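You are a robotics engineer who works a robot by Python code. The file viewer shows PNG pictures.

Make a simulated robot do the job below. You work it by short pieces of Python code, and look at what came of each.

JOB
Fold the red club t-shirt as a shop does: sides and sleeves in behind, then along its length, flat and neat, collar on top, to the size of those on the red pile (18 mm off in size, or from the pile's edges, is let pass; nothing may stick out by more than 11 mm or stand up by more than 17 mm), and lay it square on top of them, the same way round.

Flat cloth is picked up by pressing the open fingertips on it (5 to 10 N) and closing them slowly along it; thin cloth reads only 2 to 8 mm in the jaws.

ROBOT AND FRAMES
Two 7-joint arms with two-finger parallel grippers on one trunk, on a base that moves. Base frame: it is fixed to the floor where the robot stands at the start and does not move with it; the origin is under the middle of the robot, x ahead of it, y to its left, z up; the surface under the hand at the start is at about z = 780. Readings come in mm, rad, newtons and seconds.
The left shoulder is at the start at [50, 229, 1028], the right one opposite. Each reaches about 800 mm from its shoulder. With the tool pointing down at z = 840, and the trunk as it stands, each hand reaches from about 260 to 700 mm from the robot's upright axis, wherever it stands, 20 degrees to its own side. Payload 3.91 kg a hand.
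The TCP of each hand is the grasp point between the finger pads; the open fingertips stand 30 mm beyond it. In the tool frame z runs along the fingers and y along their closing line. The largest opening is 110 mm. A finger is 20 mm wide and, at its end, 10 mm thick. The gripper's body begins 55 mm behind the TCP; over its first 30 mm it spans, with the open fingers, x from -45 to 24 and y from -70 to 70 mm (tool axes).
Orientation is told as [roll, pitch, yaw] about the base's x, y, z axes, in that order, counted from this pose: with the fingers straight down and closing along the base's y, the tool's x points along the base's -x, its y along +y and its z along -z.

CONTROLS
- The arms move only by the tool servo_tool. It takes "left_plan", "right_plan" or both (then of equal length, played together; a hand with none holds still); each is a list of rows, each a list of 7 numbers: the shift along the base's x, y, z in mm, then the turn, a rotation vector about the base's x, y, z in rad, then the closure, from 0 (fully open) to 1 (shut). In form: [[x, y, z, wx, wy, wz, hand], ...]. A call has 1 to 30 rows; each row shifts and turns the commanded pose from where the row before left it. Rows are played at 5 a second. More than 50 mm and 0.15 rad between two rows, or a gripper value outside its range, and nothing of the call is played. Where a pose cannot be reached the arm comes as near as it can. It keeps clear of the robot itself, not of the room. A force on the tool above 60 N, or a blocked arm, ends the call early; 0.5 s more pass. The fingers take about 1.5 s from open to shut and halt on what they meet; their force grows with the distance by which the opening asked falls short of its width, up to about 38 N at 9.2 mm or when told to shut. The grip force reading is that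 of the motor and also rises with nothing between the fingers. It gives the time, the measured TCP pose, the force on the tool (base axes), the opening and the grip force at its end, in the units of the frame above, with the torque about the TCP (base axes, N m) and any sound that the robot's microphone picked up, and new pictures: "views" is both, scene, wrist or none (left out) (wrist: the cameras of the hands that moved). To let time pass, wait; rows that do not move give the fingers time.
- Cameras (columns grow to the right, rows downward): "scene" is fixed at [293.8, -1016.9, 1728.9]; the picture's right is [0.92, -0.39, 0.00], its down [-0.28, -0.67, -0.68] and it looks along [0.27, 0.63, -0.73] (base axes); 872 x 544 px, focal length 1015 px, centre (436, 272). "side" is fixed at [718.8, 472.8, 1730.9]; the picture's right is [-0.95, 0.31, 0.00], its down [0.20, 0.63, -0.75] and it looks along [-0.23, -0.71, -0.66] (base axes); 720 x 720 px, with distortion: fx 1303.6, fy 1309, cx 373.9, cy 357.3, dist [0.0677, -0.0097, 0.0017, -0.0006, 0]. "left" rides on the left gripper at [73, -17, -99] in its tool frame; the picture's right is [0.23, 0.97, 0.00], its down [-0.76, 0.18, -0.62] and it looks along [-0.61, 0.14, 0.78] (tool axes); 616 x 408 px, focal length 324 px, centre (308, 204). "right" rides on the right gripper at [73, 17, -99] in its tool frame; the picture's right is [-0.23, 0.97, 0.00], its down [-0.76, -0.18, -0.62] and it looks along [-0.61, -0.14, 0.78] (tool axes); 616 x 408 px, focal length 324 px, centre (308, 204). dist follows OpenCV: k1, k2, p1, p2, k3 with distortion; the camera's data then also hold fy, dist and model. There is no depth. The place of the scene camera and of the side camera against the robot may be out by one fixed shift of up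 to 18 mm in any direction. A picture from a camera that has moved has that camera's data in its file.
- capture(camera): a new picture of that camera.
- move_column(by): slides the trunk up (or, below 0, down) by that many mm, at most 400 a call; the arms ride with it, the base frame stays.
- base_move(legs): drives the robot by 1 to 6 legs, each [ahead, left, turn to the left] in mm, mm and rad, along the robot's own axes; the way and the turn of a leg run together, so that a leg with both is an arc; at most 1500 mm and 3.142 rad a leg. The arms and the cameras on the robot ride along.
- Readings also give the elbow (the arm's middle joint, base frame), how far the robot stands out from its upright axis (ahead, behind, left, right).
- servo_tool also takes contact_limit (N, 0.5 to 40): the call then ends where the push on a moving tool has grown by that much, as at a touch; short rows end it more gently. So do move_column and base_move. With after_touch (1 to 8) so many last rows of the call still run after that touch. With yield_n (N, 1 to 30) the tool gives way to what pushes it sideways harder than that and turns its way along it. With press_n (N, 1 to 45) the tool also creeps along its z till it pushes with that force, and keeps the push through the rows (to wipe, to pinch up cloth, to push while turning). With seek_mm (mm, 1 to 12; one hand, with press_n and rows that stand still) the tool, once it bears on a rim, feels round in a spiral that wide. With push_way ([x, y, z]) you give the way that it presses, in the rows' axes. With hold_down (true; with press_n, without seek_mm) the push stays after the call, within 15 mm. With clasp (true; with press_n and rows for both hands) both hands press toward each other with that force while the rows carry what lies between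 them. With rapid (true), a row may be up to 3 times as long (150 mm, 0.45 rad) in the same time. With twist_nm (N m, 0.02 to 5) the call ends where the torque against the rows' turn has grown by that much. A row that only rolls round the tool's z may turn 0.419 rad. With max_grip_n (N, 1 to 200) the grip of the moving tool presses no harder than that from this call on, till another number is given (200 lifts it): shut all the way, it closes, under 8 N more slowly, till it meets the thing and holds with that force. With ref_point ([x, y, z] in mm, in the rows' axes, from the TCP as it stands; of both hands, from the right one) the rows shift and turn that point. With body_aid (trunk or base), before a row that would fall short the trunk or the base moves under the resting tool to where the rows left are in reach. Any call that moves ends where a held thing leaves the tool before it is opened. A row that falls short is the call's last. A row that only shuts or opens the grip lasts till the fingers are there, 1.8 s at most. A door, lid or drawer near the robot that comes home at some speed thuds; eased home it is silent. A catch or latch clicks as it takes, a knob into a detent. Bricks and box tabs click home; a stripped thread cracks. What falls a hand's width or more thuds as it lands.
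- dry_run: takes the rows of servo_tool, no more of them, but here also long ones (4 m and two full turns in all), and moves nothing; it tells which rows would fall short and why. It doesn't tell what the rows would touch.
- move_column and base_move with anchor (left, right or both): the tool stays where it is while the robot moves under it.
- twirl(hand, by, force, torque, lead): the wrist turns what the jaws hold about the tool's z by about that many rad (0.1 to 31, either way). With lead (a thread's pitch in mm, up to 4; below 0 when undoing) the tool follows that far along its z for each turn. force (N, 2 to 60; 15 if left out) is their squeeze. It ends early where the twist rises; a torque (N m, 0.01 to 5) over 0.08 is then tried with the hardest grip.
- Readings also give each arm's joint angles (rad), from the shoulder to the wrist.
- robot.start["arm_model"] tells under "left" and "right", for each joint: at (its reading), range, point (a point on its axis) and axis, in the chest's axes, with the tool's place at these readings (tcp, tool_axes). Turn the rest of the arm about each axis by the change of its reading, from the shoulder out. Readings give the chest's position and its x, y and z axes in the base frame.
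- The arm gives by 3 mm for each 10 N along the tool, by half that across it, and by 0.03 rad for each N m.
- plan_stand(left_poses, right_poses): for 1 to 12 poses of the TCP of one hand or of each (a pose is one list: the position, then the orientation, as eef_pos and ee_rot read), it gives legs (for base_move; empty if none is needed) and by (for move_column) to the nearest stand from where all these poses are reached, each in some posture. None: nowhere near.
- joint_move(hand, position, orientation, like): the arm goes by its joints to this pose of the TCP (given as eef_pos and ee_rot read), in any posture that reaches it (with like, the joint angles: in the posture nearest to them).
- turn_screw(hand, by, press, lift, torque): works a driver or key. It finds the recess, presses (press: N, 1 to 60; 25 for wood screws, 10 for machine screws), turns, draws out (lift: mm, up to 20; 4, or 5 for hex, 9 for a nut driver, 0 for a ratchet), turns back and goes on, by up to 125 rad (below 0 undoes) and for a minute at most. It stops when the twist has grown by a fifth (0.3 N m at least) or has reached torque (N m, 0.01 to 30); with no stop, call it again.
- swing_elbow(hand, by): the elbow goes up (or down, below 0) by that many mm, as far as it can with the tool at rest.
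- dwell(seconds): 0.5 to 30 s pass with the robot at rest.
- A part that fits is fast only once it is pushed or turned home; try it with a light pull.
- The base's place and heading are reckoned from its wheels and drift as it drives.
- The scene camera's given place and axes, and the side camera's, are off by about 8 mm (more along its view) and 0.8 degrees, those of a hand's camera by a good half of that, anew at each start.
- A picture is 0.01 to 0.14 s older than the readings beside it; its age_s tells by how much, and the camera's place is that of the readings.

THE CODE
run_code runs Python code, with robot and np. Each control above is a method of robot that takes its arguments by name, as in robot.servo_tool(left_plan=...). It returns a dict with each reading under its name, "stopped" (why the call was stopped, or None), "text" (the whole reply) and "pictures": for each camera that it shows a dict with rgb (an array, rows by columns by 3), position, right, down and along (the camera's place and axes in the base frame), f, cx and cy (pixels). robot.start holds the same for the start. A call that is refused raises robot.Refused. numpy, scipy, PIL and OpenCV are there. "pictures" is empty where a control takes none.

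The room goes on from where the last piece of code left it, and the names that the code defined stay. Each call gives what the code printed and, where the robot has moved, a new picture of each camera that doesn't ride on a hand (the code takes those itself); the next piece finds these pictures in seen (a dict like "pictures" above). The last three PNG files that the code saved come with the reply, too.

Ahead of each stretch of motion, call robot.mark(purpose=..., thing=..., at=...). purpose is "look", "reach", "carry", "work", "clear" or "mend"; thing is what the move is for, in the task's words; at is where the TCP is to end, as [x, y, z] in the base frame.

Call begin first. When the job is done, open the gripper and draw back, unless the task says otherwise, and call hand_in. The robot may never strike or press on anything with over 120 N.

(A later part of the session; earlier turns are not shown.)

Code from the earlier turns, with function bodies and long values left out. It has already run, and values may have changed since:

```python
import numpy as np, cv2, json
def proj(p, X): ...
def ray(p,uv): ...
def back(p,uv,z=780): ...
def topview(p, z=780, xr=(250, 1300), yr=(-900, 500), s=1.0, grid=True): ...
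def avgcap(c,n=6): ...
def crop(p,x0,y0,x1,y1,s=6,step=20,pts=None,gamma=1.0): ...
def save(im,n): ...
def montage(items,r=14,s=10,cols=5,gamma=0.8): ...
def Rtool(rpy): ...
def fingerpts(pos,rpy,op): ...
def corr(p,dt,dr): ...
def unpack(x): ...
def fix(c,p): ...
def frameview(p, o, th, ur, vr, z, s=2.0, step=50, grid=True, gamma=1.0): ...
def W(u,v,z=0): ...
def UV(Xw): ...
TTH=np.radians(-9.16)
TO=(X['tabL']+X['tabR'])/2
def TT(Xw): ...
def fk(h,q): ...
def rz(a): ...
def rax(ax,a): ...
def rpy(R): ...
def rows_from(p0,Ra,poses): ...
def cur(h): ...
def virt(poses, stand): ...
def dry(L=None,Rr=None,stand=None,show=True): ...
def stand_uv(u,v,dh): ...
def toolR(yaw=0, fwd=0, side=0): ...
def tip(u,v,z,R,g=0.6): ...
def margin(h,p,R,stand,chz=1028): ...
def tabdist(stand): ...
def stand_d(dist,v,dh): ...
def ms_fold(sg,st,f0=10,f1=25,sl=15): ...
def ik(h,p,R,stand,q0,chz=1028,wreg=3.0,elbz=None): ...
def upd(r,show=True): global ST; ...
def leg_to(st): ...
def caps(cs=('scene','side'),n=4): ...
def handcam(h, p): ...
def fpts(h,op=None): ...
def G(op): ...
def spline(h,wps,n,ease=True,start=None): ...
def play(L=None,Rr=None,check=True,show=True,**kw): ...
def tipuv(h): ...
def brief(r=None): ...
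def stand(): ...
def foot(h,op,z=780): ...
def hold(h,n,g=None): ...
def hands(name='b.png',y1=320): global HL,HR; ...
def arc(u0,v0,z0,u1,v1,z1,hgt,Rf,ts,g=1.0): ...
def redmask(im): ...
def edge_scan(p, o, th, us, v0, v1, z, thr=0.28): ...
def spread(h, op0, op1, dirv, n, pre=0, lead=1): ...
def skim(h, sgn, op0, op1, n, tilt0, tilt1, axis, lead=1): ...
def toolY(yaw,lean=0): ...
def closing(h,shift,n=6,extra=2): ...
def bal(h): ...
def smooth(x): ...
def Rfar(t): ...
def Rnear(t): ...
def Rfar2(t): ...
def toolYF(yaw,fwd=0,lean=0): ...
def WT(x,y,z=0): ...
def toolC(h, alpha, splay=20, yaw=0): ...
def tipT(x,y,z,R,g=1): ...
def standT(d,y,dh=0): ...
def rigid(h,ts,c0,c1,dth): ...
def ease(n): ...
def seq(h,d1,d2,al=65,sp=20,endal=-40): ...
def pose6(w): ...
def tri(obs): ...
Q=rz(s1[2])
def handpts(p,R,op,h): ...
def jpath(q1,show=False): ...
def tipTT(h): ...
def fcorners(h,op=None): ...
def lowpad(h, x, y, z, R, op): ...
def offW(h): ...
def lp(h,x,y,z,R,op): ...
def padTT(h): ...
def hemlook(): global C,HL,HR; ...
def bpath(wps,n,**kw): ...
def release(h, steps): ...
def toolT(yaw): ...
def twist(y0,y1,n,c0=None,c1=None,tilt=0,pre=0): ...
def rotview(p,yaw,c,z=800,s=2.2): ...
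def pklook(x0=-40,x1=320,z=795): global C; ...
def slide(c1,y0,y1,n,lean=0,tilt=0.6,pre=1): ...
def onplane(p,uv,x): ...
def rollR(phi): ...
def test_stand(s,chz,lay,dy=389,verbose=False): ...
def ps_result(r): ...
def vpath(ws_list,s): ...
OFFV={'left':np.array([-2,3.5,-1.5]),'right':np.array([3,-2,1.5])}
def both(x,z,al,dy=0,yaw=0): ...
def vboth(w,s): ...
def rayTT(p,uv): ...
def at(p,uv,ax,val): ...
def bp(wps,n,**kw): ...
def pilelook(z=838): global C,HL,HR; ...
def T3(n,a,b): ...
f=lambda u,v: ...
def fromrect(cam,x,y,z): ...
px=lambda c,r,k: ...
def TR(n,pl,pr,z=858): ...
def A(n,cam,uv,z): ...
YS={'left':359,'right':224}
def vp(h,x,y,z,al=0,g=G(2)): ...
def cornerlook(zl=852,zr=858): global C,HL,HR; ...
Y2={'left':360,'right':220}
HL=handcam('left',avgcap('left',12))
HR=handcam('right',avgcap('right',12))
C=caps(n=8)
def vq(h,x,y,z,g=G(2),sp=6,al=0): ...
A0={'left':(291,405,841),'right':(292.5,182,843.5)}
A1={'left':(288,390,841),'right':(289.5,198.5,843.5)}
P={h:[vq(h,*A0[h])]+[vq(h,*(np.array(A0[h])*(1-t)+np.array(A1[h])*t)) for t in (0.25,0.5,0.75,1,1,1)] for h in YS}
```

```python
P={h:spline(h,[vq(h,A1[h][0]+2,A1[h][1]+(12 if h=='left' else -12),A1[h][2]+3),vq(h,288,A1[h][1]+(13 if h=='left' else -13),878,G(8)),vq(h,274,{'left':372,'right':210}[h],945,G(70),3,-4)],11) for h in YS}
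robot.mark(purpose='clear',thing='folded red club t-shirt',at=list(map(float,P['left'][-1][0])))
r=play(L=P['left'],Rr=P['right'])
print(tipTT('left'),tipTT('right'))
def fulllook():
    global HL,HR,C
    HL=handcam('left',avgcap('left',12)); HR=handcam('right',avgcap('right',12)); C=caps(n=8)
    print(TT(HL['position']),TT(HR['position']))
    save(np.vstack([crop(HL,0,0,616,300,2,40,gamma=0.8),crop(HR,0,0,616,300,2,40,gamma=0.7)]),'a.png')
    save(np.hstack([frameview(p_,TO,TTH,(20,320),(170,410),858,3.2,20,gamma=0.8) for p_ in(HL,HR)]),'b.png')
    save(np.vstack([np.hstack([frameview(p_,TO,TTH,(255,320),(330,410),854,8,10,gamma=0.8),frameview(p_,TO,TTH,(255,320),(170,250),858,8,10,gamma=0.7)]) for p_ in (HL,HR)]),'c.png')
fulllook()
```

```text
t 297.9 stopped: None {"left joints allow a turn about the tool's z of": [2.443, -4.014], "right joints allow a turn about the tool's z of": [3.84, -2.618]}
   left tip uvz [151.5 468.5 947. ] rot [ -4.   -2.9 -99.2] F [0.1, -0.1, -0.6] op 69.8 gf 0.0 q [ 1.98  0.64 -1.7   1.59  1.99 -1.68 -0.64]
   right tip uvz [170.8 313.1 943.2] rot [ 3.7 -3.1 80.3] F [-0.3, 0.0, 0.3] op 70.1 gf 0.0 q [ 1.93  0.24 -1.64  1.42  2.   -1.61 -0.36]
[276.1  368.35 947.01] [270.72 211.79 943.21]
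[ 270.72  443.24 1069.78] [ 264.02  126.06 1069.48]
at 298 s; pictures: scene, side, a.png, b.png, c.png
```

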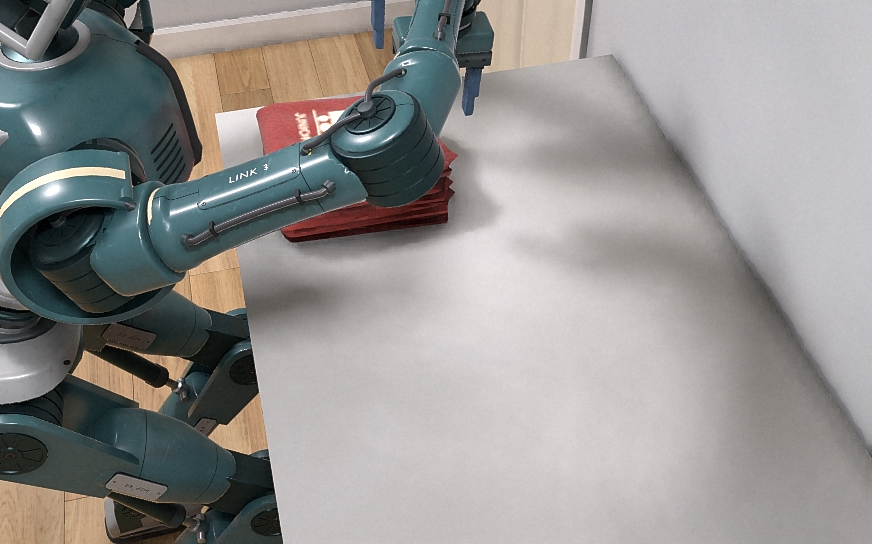

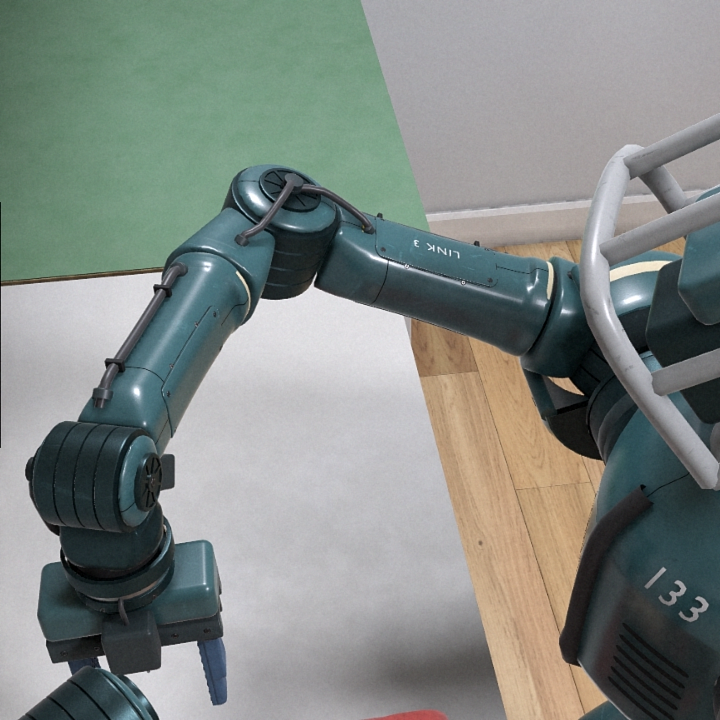

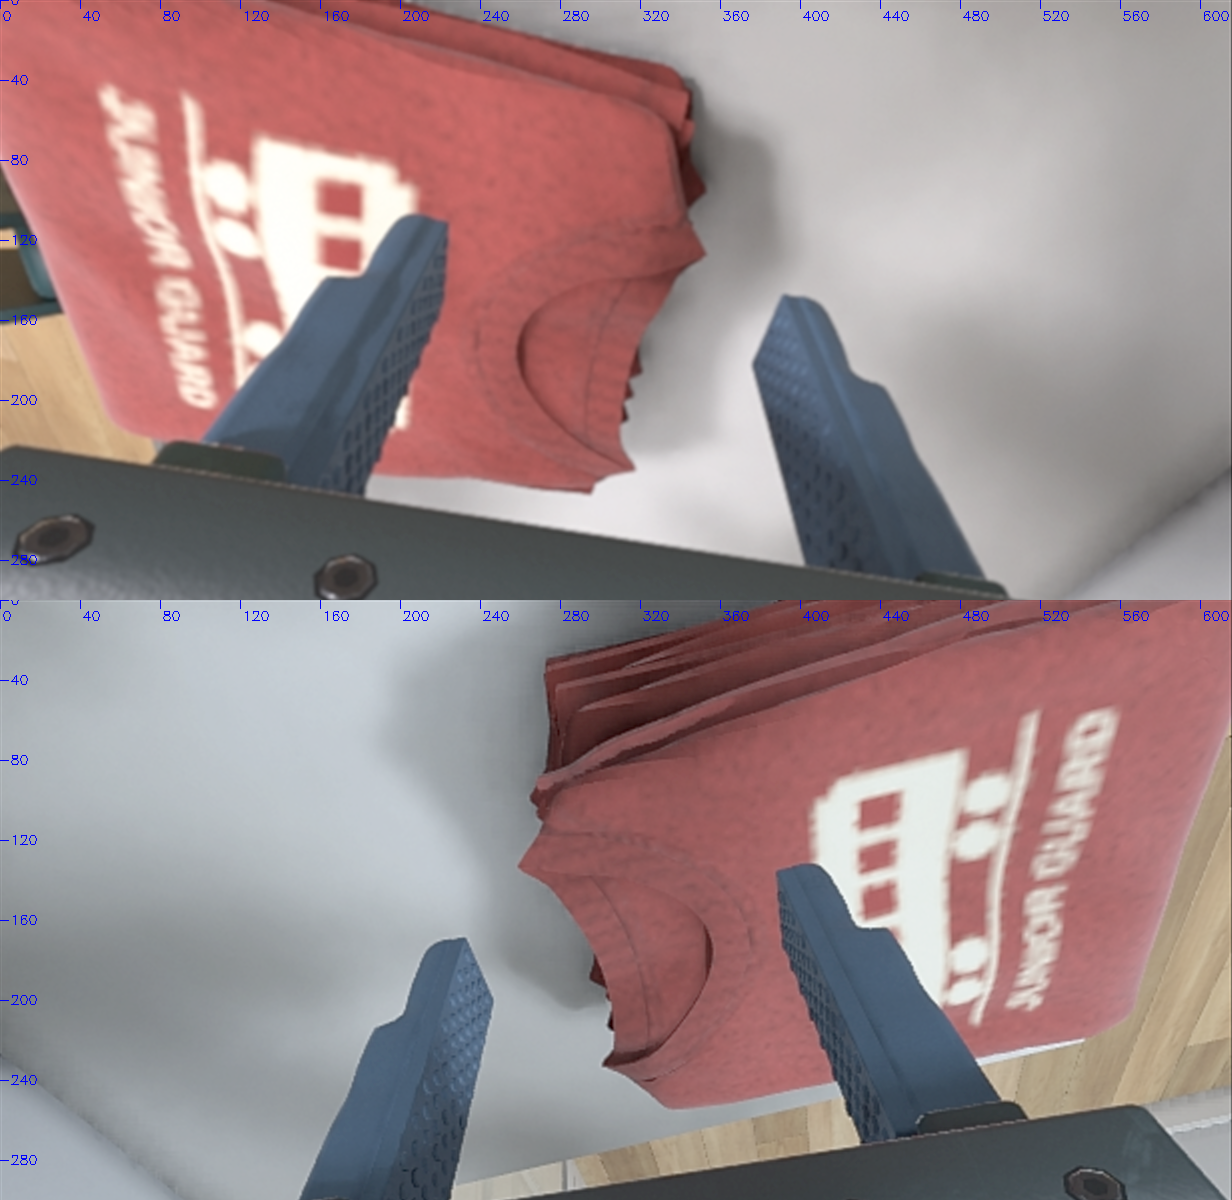

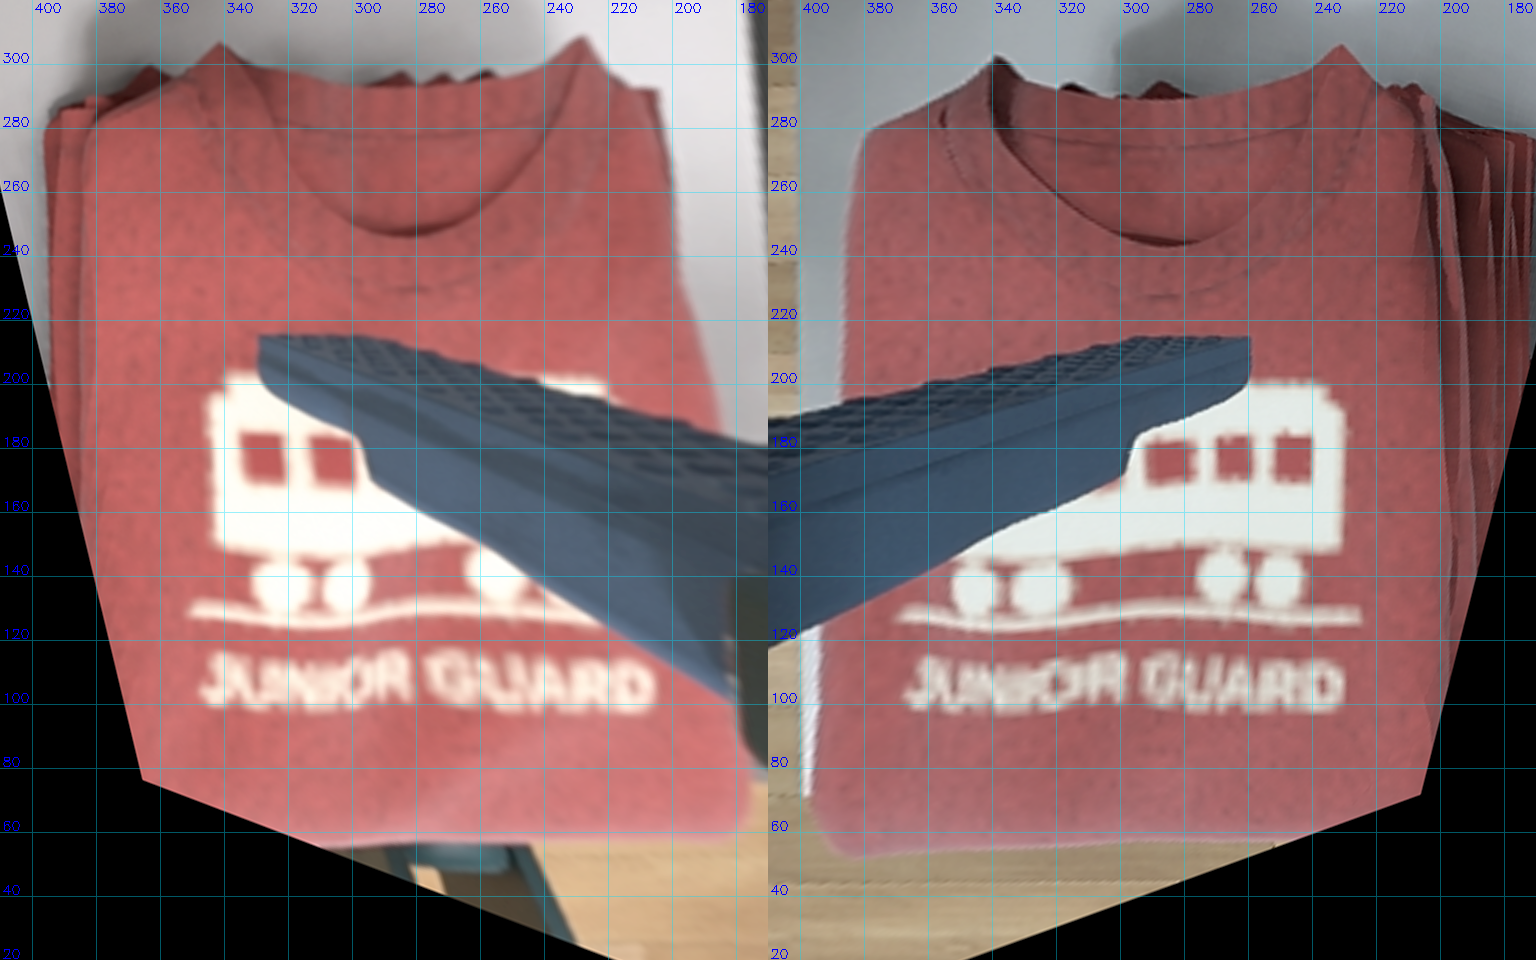

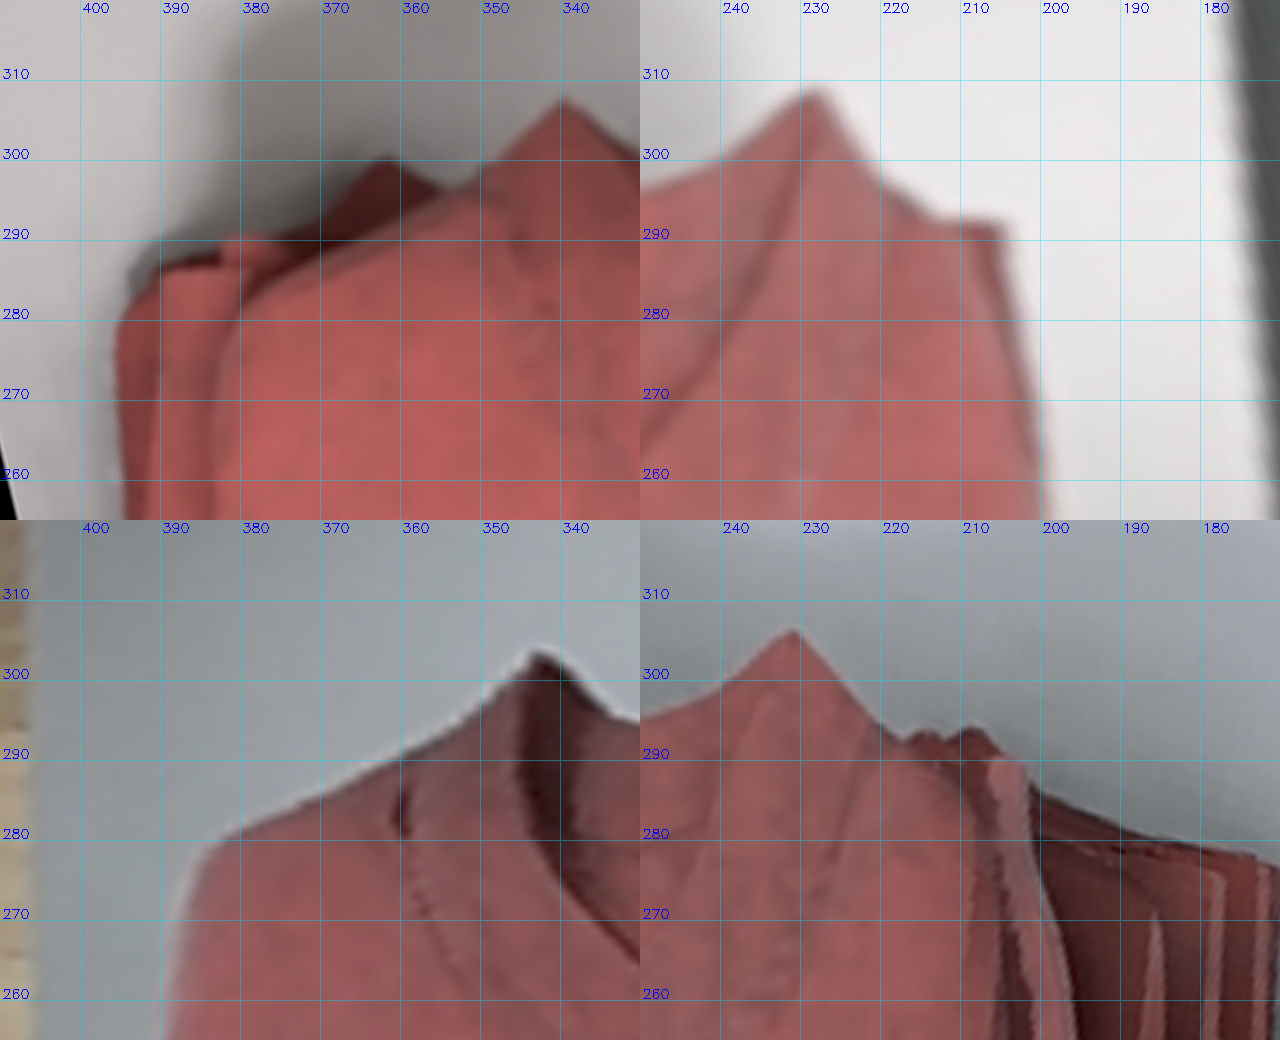

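```python
HL7,HR7=HL,HR
E={'left':(140,440,1010),'right':(140,135,1010)}
P={h:spline(h,[vq(h,*E[h],G(110),3,0)],9) for h in YS}
robot.mark(purpose='clear',thing='red pile with the folded t-shirt',at=list(map(float,P['left'][-1][0])))
r=play(L=P['left'],Rr=P['right'])
print(tipTT('left'),tipTT('right'))
HL=handcam('left',avgcap('left',12)); HR=handcam('right',avgcap('right',12)); C=caps(n=8)
print(TT(HL['position']),TT(HR['position']))
save(np.vstack([crop(HL,0,0,616,300,2,40,gamma=0.8),crop(HR,0,0,616,300,2,40,gamma=0.7)]),'a.png')
save(np.hstack([frameview(p_,TO,TTH,(20,320),(160,420),858,3.2,20,gamma=0.8) for p_ in(HL,HR)]),'b.png')
save(crop(C['scene'],240,40,500,250,5,20,gamma=0.6),'c.png')
```

```text
t 300.2 stopped: None {"left joints allow a turn about the tool's z of": [2.618, -3.665], "right joints allow a turn about the tool's z of": [3.665, -3.142]}
   left tip uvz [   8.   514.9 1011.6] rot [  0.1  -3.1 -98.9] F [0.0, -0.1, -0.7] op 110.1 gf 0.1 q [ 2.23  1.04 -1.61  2.07  2.16 -1.82 -0.47]
   right tip uvz [  51.   218.3 1008.5] rot [-0.1 -2.8 81.1] F [-0.1, 0.0, 0.3] op 110.1 gf 0.0 q [ 2.16  0.56 -1.51  1.99  2.18 -1.65 -0.07]
[ 141.73  436.7  1011.64] [ 137.46  137.04 1008.54]
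[ 126.63  511.75 1133.38] [ 123.37   51.73 1134.42]
at 300 s; pictures: scene, side, a.png, b.png, c.png
```

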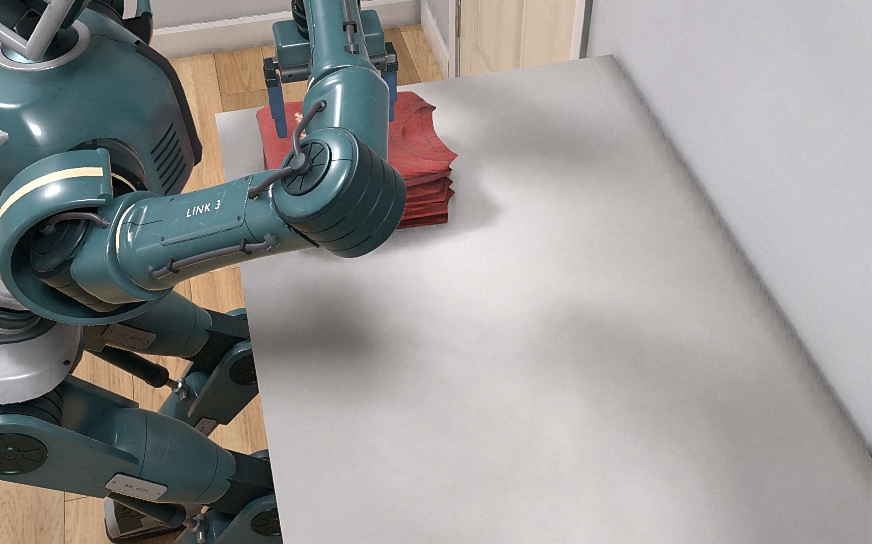

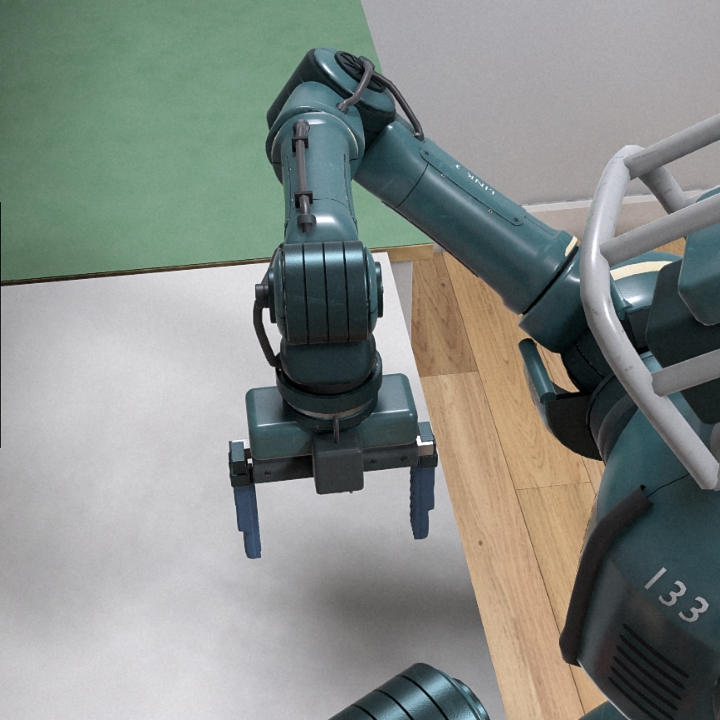

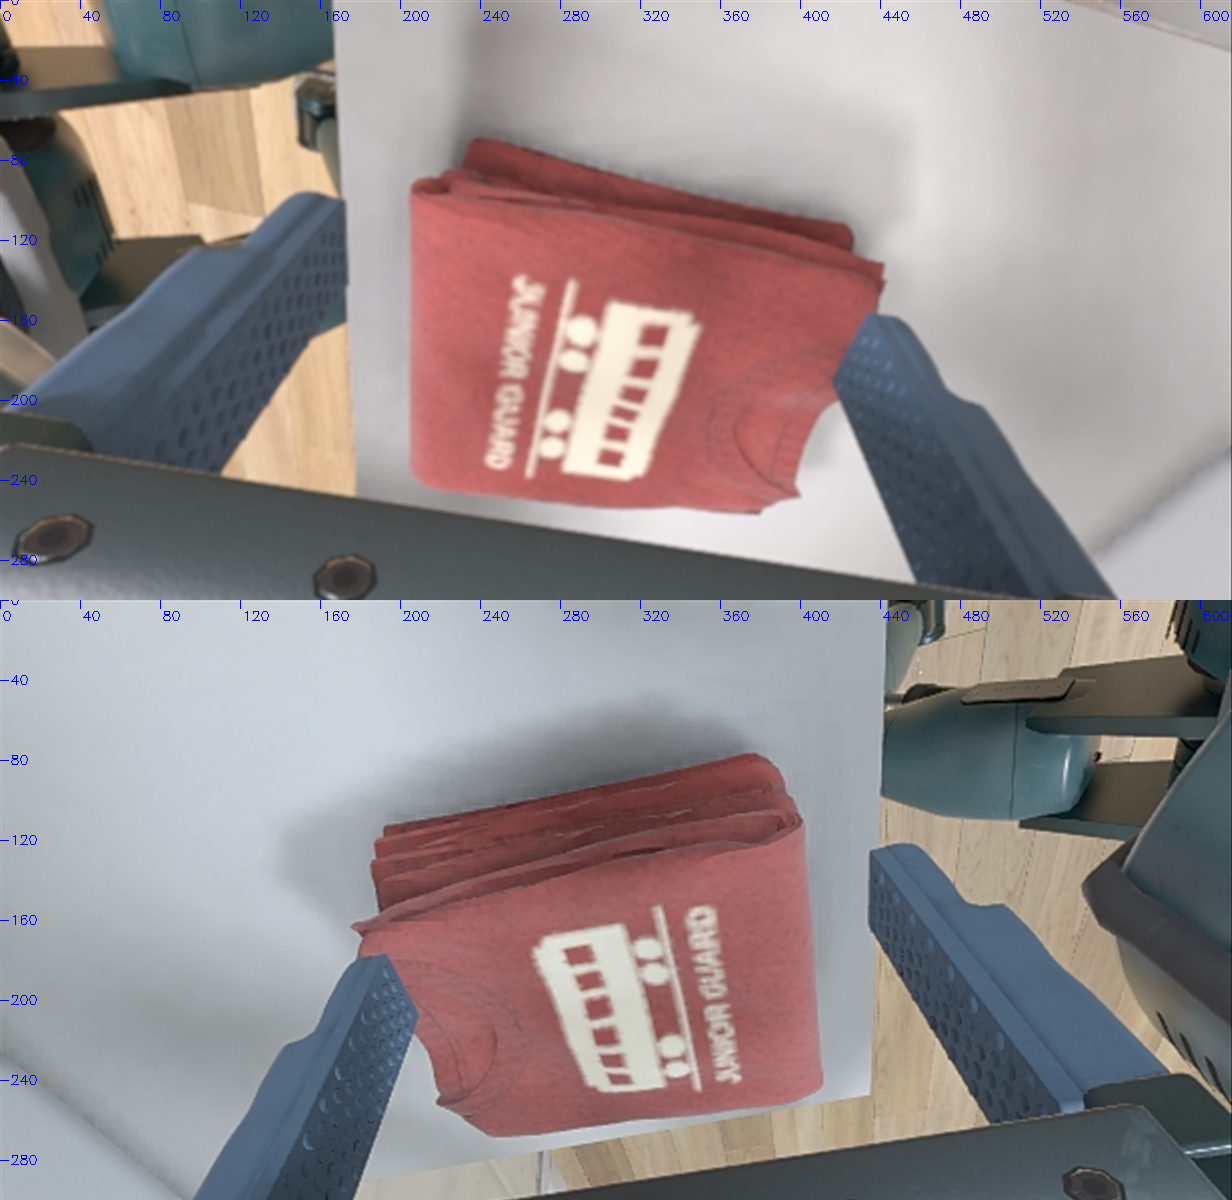

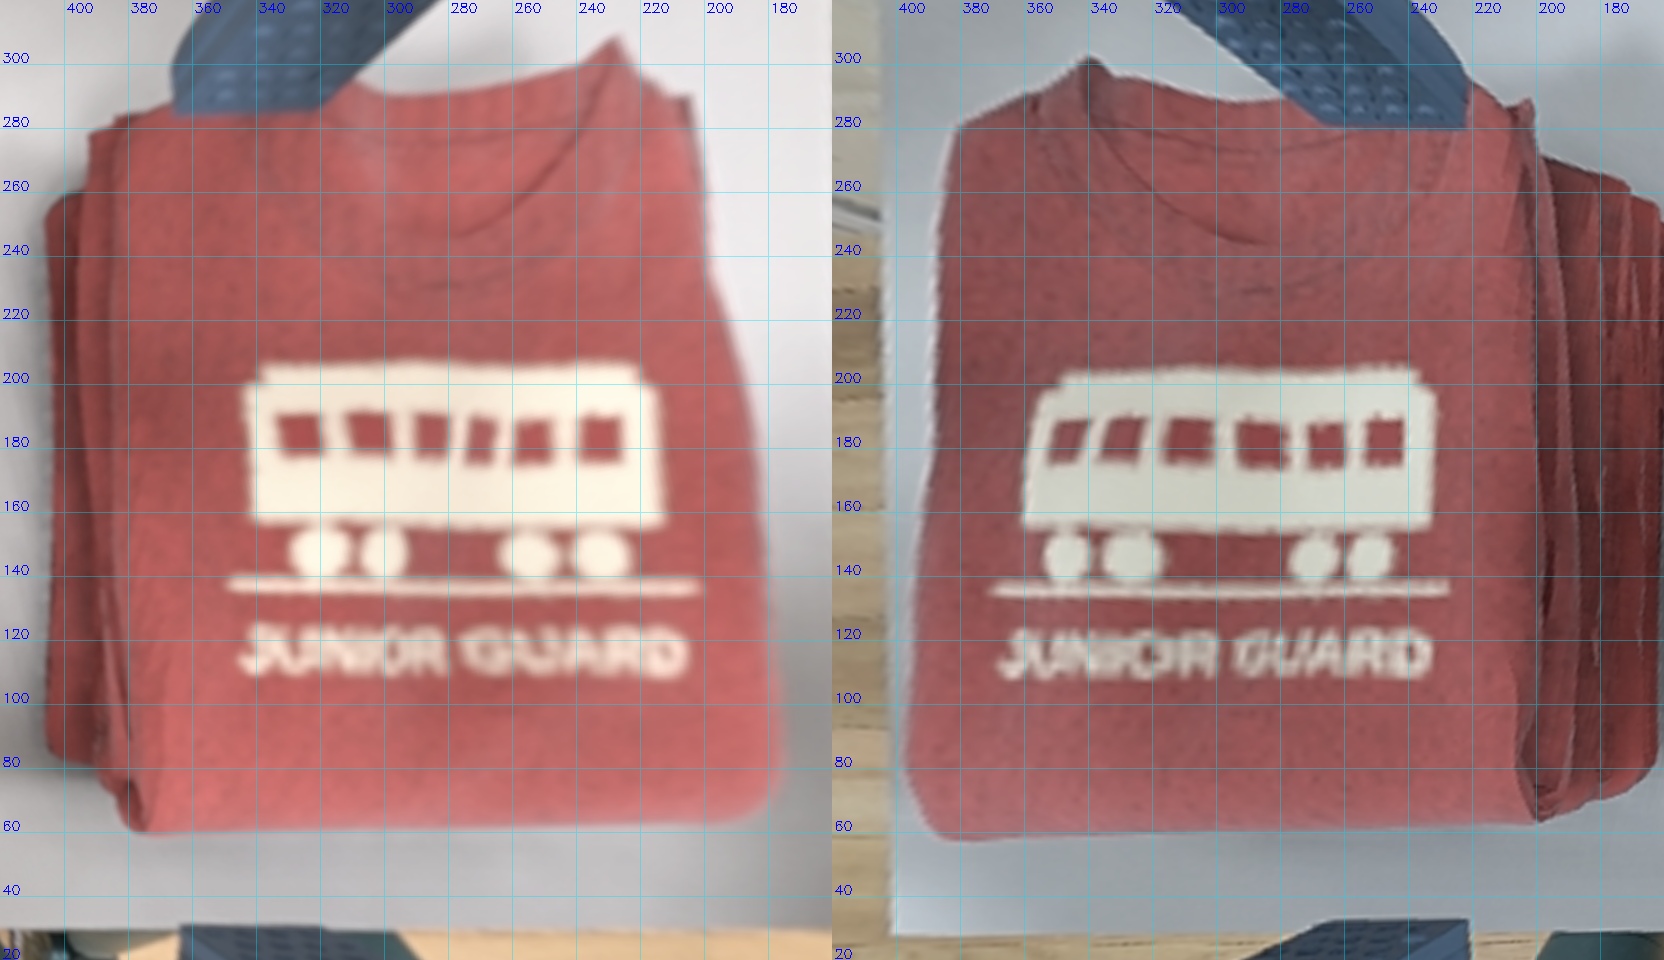

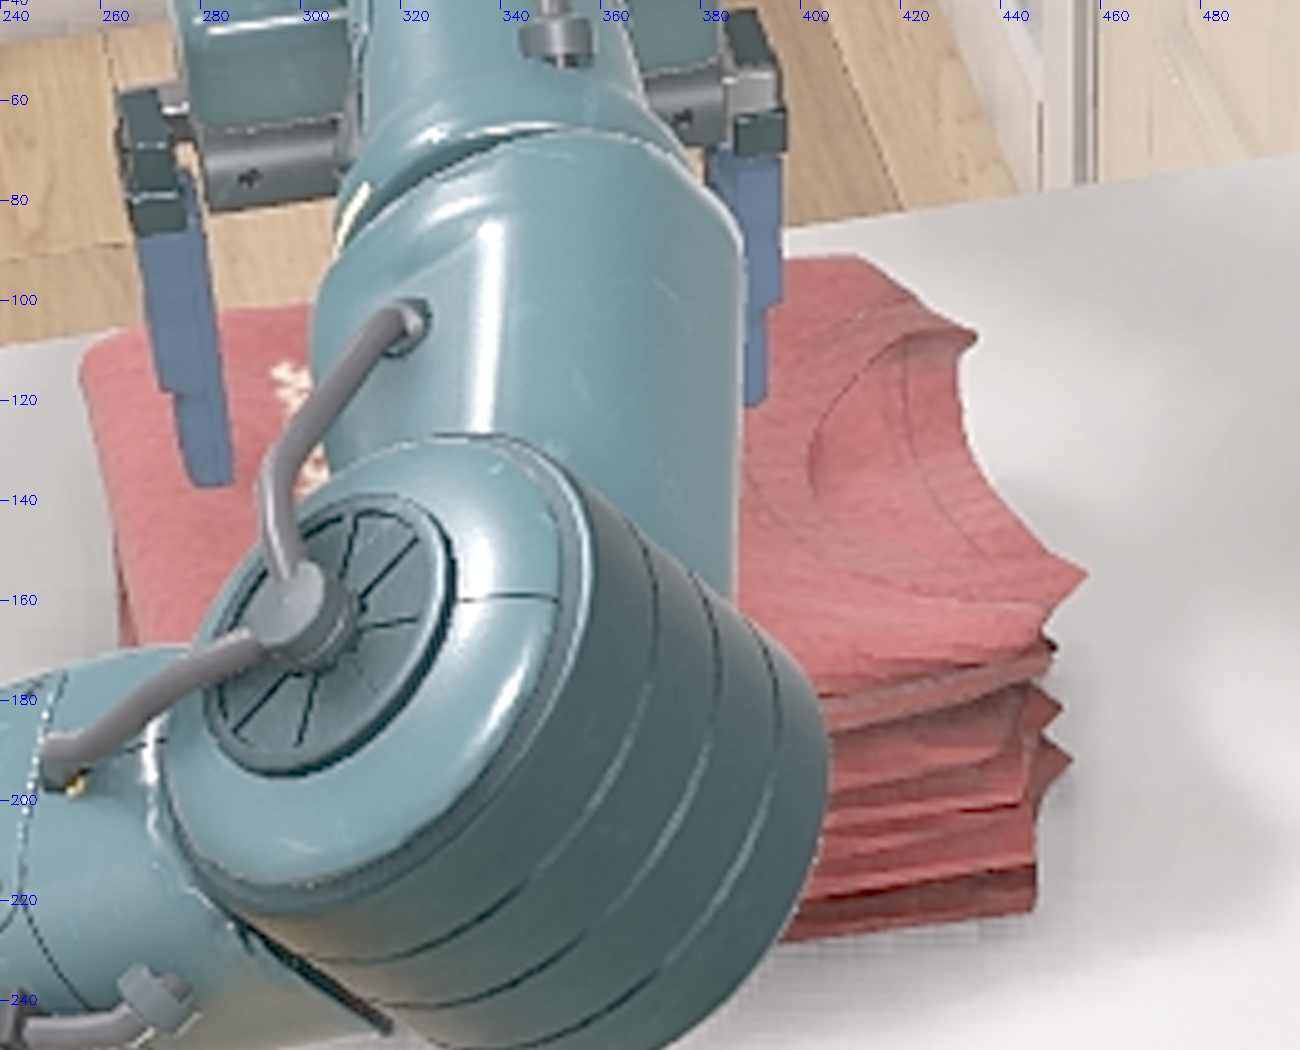

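```python
HL=handcam('left',avgcap('left',25)); HR=handcam('right',avgcap('right',25))
px=lambda c,r,k:(320-r/3.2,420-(c-832*k)/3.2)
for n,a,b in [('wheel1',(320,553),(1066,556)),('wheel2',(384,554),(1132,556)),('wheel3',(530,556),(1314,558)),('wheel4',(602,553),(1370,556)),
              ('win1',(300,436),(1066,442)),('win2',(366,434),(1123,440)),('win3',(432,435),(1189,440)),('win4',(481,440),(1262,445)),('win5',(533,441),(1327,446)),('win6',(601,439),(1386,442)),('rail L',(228,584),(990,590)),('rail R',(699,587),(1449,590)),('J',(252,655),(1012,658)),('O',(395,652),(1156,655)),('G',(480,652),(1250,655)),('D',(670,652),(1417,655)),('neck',(445,237),(1263,244)),('collar R',(618,35),(618,35))][:-1]:
    TR(n,px(*a,0),px(*b,1))
save(np.vstack([crop(HL,190,60,330,260,6,10,gamma=0.8)]),'a.png')
save(np.vstack([crop(HR,290,60,430,270,6,10,gamma=0.7)]),'b.png')
```

```text
wheel1 [145.5 330.6 873.2] [0.5, 0.5]
wheel2 [145.4 311.5 872.9] [0.4, 0.4]
wheel3 [145.3 262.5 866.7] [0.3, 0.3]
wheel4 [145.8 243.6 869.5] [0.5, 0.5]
win1 [180.3 334.4 869.9] [0.9, 0.9]
win2 [180.6 315.8 871.4] [0.9, 0.9]
win3 [180.4 296.1 871.4] [0.8, 0.8]
win4 [179.8 277.9 867.2] [0.8, 0.8]
win5 [180.  260.1 864.9] [0.8, 0.8]
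win6 [180.6 240.9 866.5] [0.5, 0.5]
rail L [136.  356.2 870.5] [1.0, 1.0]
rail R [135.5 218.  872.5] [0.5, 0.5]
J [115.3 349.2 870.8] [0.5, 0.5]
O [116.2 306.5 870.7] [0.5, 0.5]
G [116.1 279.8 869.1] [0.5, 0.5]
D [116.3 227.1 873.1] [0.5, 0.5]
neck [243.7 283.4 860.6] [1.0, 1.0]
at 300 s; pictures: a.png, b.png
```

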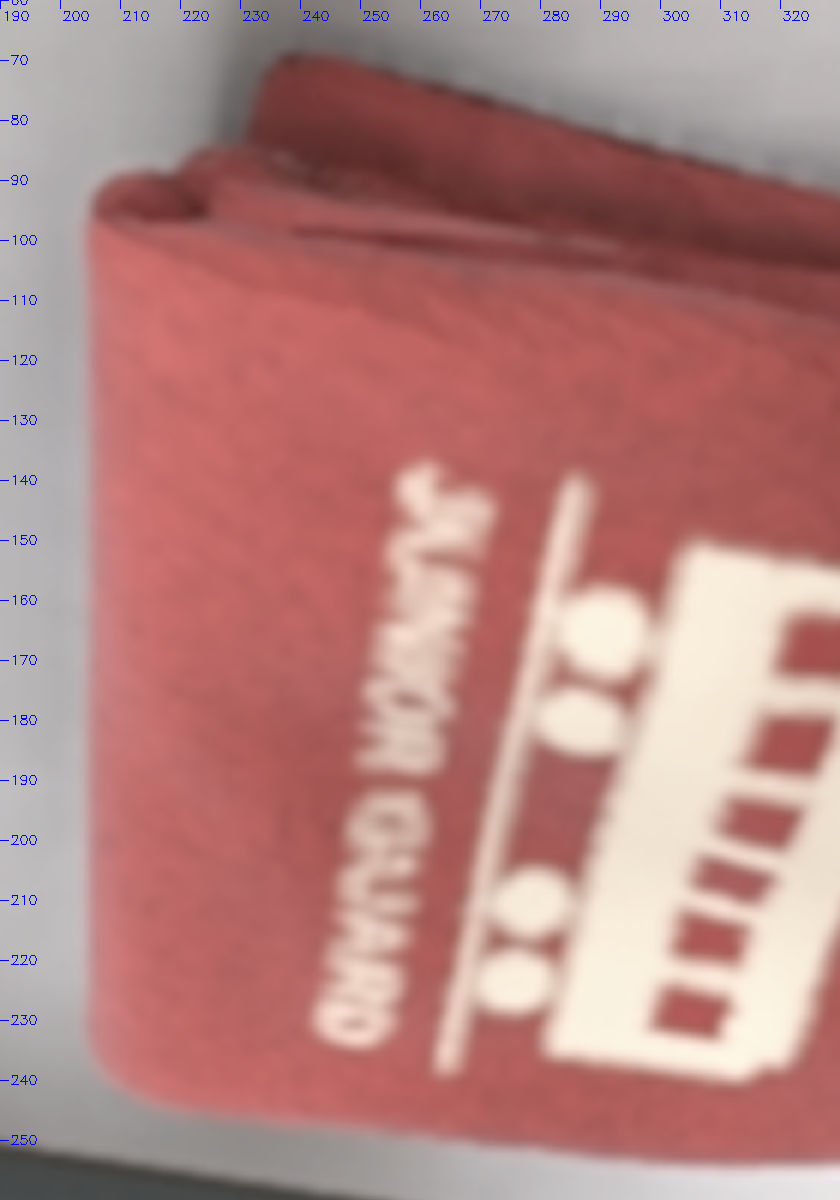

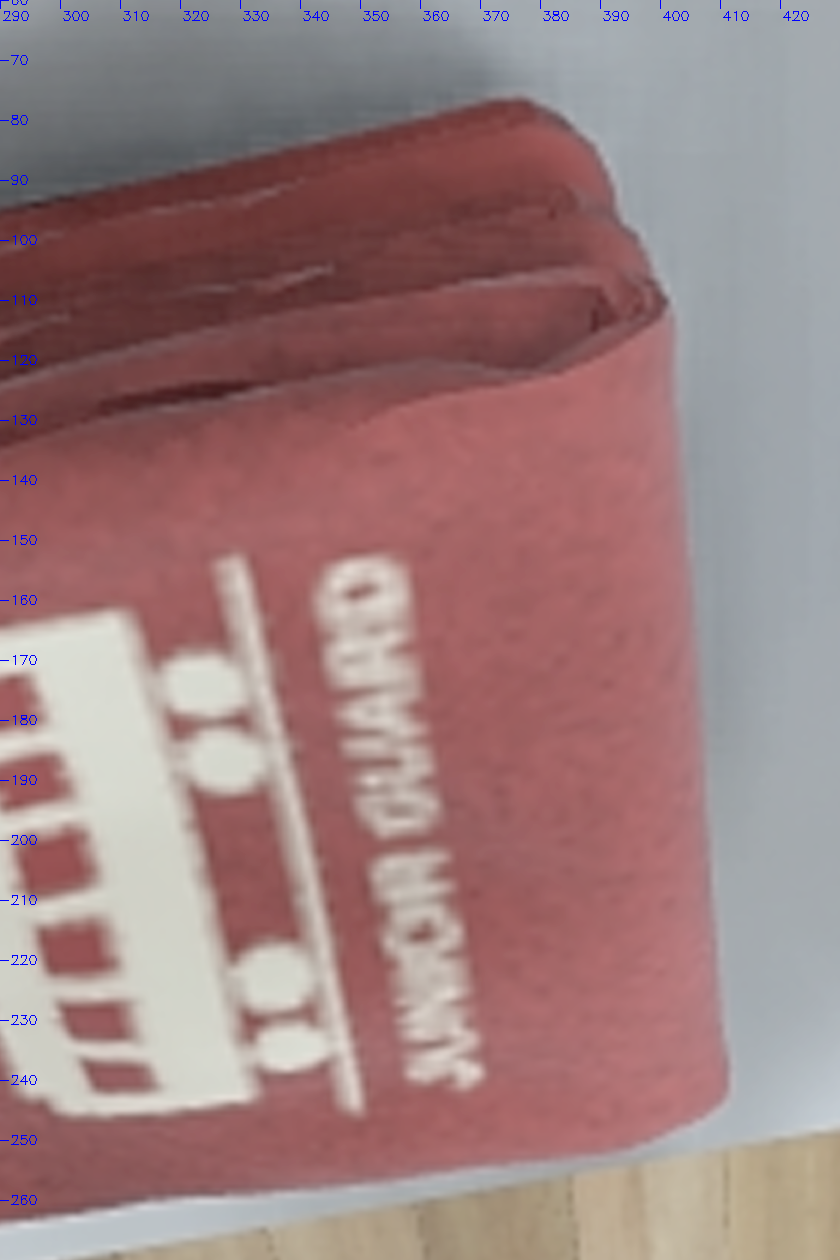

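```python
from scipy.ndimage import gaussian_filter as gf
import matplotlib
def hp(p,z,s=1.0):
    im=frameview(p,TO,TTH,(50,310),(180,400),z,s,20,grid=False).astype(float)
    g=np.log(im[...,0]*0.6+im[...,1]*0.4+5)
    return gf(g,0.8)-gf(g,3.5), (im.sum(-1)>0)&(im[...,0]>im[...,2]*0.98)
zs=np.arange(850,886,1.0); sc=[]
for z in zs:
    I=[hp(p,z) for p in (HL,HR,HL7,HR7)]
    tot=0; n=0
    for i in range(4):
        for j in range(i+1,4):
            a,ma=I[i]; b,mb=I[j]; m=gf((ma&mb).astype(float),5)>0.9
            c=gf(a*b,6)/np.sqrt(gf(a*a,6)*gf(b*b,6)+1e-12)
            tot=tot+c*m; n=n+m
    sc.append(tot/np.maximum(n,2))
sc=np.array(sc); Z=zs[sc.argmax(0)]; Q=sc.max(0)
print('   y:',' '.join('%4d'%y for y in range(380,195,-12)))
for x in range(290,60,-12):
    print('x%4d'%x,' '.join(('%4d'%Z[310-x,400-y]) if Q[310-x,400-y]>0.3 else '   .' for y in range(380,195,-12)))
```

```text
Traceback (most recent call last):
  File "code141", line 2, in <module>
    import matplotlib
ModuleNotFoundError: No module named 'matplotlib'
at 300 s; pictures: none, as the robot has not moved
```

```python
from scipy.ndimage import gaussian_filter as gf
def hp(p,z,s=1.0):
    im=frameview(p,TO,TTH,(50,310),(180,400),z,s,20,grid=False).astype(float)
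    g=np.log(im[...,0]*0.6+im[...,1]*0.4+5)
    return gf(g,0.8)-gf(g,3.5), (im.sum(-1)>0)&(im[...,0]>im[...,2]*0.98)
def hmap(cams):
    zs=np.arange(850,886,1.0); sc=[]
    for z in zs:
        I=[hp(p,z) for p in cams]
        tot=0; n=0
        for i in range(len(I)):
            for j in range(i+1,len(I)):
                a,ma=I[i]; b,mb=I[j]; m=gf((ma&mb).astype(float),5)>0.9
                c=gf(a*b,6)/np.sqrt(gf(a*a,6)*gf(b*b,6)+1e-12)
                tot=tot+c*m; n=n+m
        sc.append(tot/np.maximum(n,2))
    sc=np.array(sc); Z=zs[sc.argmax(0)]; Q=sc.max(0)
    print('   y:',' '.join('%4d'%y for y in range(380,195,-12)))
    for x in range(290,60,-12):
        print('x%4d'%x,' '.join(('%4d'%Z[310-x,400-y]) if Q[310-x,400-y]>0.25 else '   .' for y in range(380,195,-12)))
hmap((HL,HR,HL7,HR7))
save(np.vstack([np.hstack([frameview(p_,TO,TTH,(40,160),(170,410),z,3.2,10,gamma=0.8) for p_ in(HL,HR)]) for z in (868,876)]),'a.png')
```

```text
y:  380  368  356  344  332  320  308  296  284  272  260  248  236  224  212  200
x 290    .  850    .  853  864    .    .    .    .    .    .  855  862  859  854  853
x 278  854    .  863  866  867    .    .    .    .    .  854  861  862  861  859  860
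x 266  855    .  863  864  864    .    .  855  855  856  858  859  862  874  859  859
x 254  856  863  862  862  862    .    .    .    .  855  859  861  862  863  859  859
x 242  857    .  861  861  860  860  860  860    .    .  861  861  863  865  858  858
x 230  856  865  860  861  860  861  861  861  861  861  861  862  865  866  858  858
x 218  856    .  861    .    .  861  859  856  860  864    .    .  866  867  867  860
x 206  857  868  862  863    .  850  850  873  881  875  850  866  867  868    .  862
x 194  857  867  865  865  868  860  860  860  878  877  865  866  867  868  868  863
x 182    .  866  867  868  870  871  882  860  870  865  865  866  867  868  869  864
x 170    .    .  868  868  870  872  873  882  869  856  865  866  867  869  869  864
x 158    .  869  869  869  872  874  872  870  868  865  866  867  869  870  870  864
x 146    .    .  869  871  871  874  872  870  866  865  867  868  870  870  872  881
x 134    .    .  870  871  872  873  871  868  867  867  868  869  871  871  872  883
x 122    .    .  871  871  872  873  871  868  868  870  872  873  873  873  874  885
x 110  864    .  871  872  872  873  871  869  869  872  873  874  873  873  874  885
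x  98  866  876  872  872  873  873  872  870  870  873  873  873  873  873  874  875
x  86    .    .  873  873  874  874  873  873  873  872  872  873  873  873  875  885
x  74  862    .  872    .  873    .    .    .    .    .    .    .  873  873  884  885
x  62    .    .    .  862  862  862  859  860  858    .  858  856    .  863  863  881
at 300 s; pictures: a.png
```

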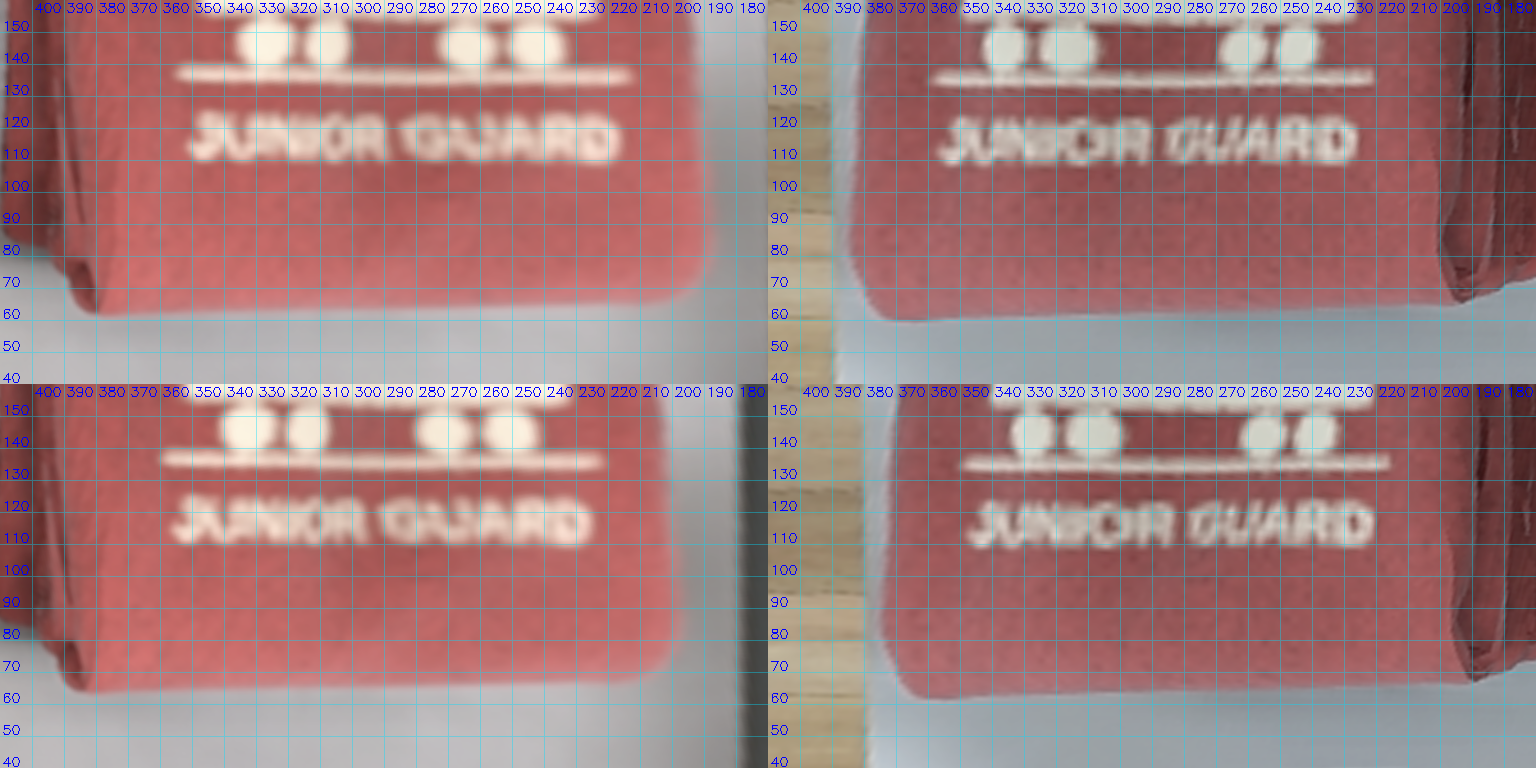

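```python
HL8,HR8=HL,HR
Y3={'left':364,'right':217}; X3={'left':71,'right':74}
for al in (0,-6,-12):
    P={h:spline(h,[vq(h,95,Y3[h]+(20 if h=='left' else -20),935,G(20),4,al),vq(h,X3[h],Y3[h],882,G(2),3,al)],9)+[vq(h,X3[h],Y3[h],z,G(2),3,al) for z in (865,848)] for h in YS}
    print(al); dry(L=P['left'],Rr=P['right'])
    P={h:spline(h,[vq(h,95,290+(45 if h=='left' else -45),935,G(20),12,al),vq(h,X3[h],290+(30 if h=='left' else -30),882,G(2),15,al)],9)+[vq(h,X3[h],290+(30 if h=='left' else -30),z,G(2),15,al) for z in (865,848)] for h in YS}
    dry(L=P['left'],Rr=P['right'])
```

```text
0
left hand would fall short: row 11 (row 11: joint 4 at its end (1 is at the shoulder); short by 9.0 mm and 0.0 rad; the last pose is in reach with the trunk moved by -50.0 mm; with body_aid the robot looks for a place from which the rows are in reach)
left hand would fall short: row 11 (row 11: joint 4 at its end (1 is at the shoulder); short by 17.0 mm and 0.0 rad; the last pose is in reach with the trunk moved by -50.0 mm; with body_aid the robot looks for a place from which the rows are in reach)
-6
every row is in reach
every row is in reach
-12
every row is in reach
every row is in reach
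at 300 s; pictures: scene, side
```

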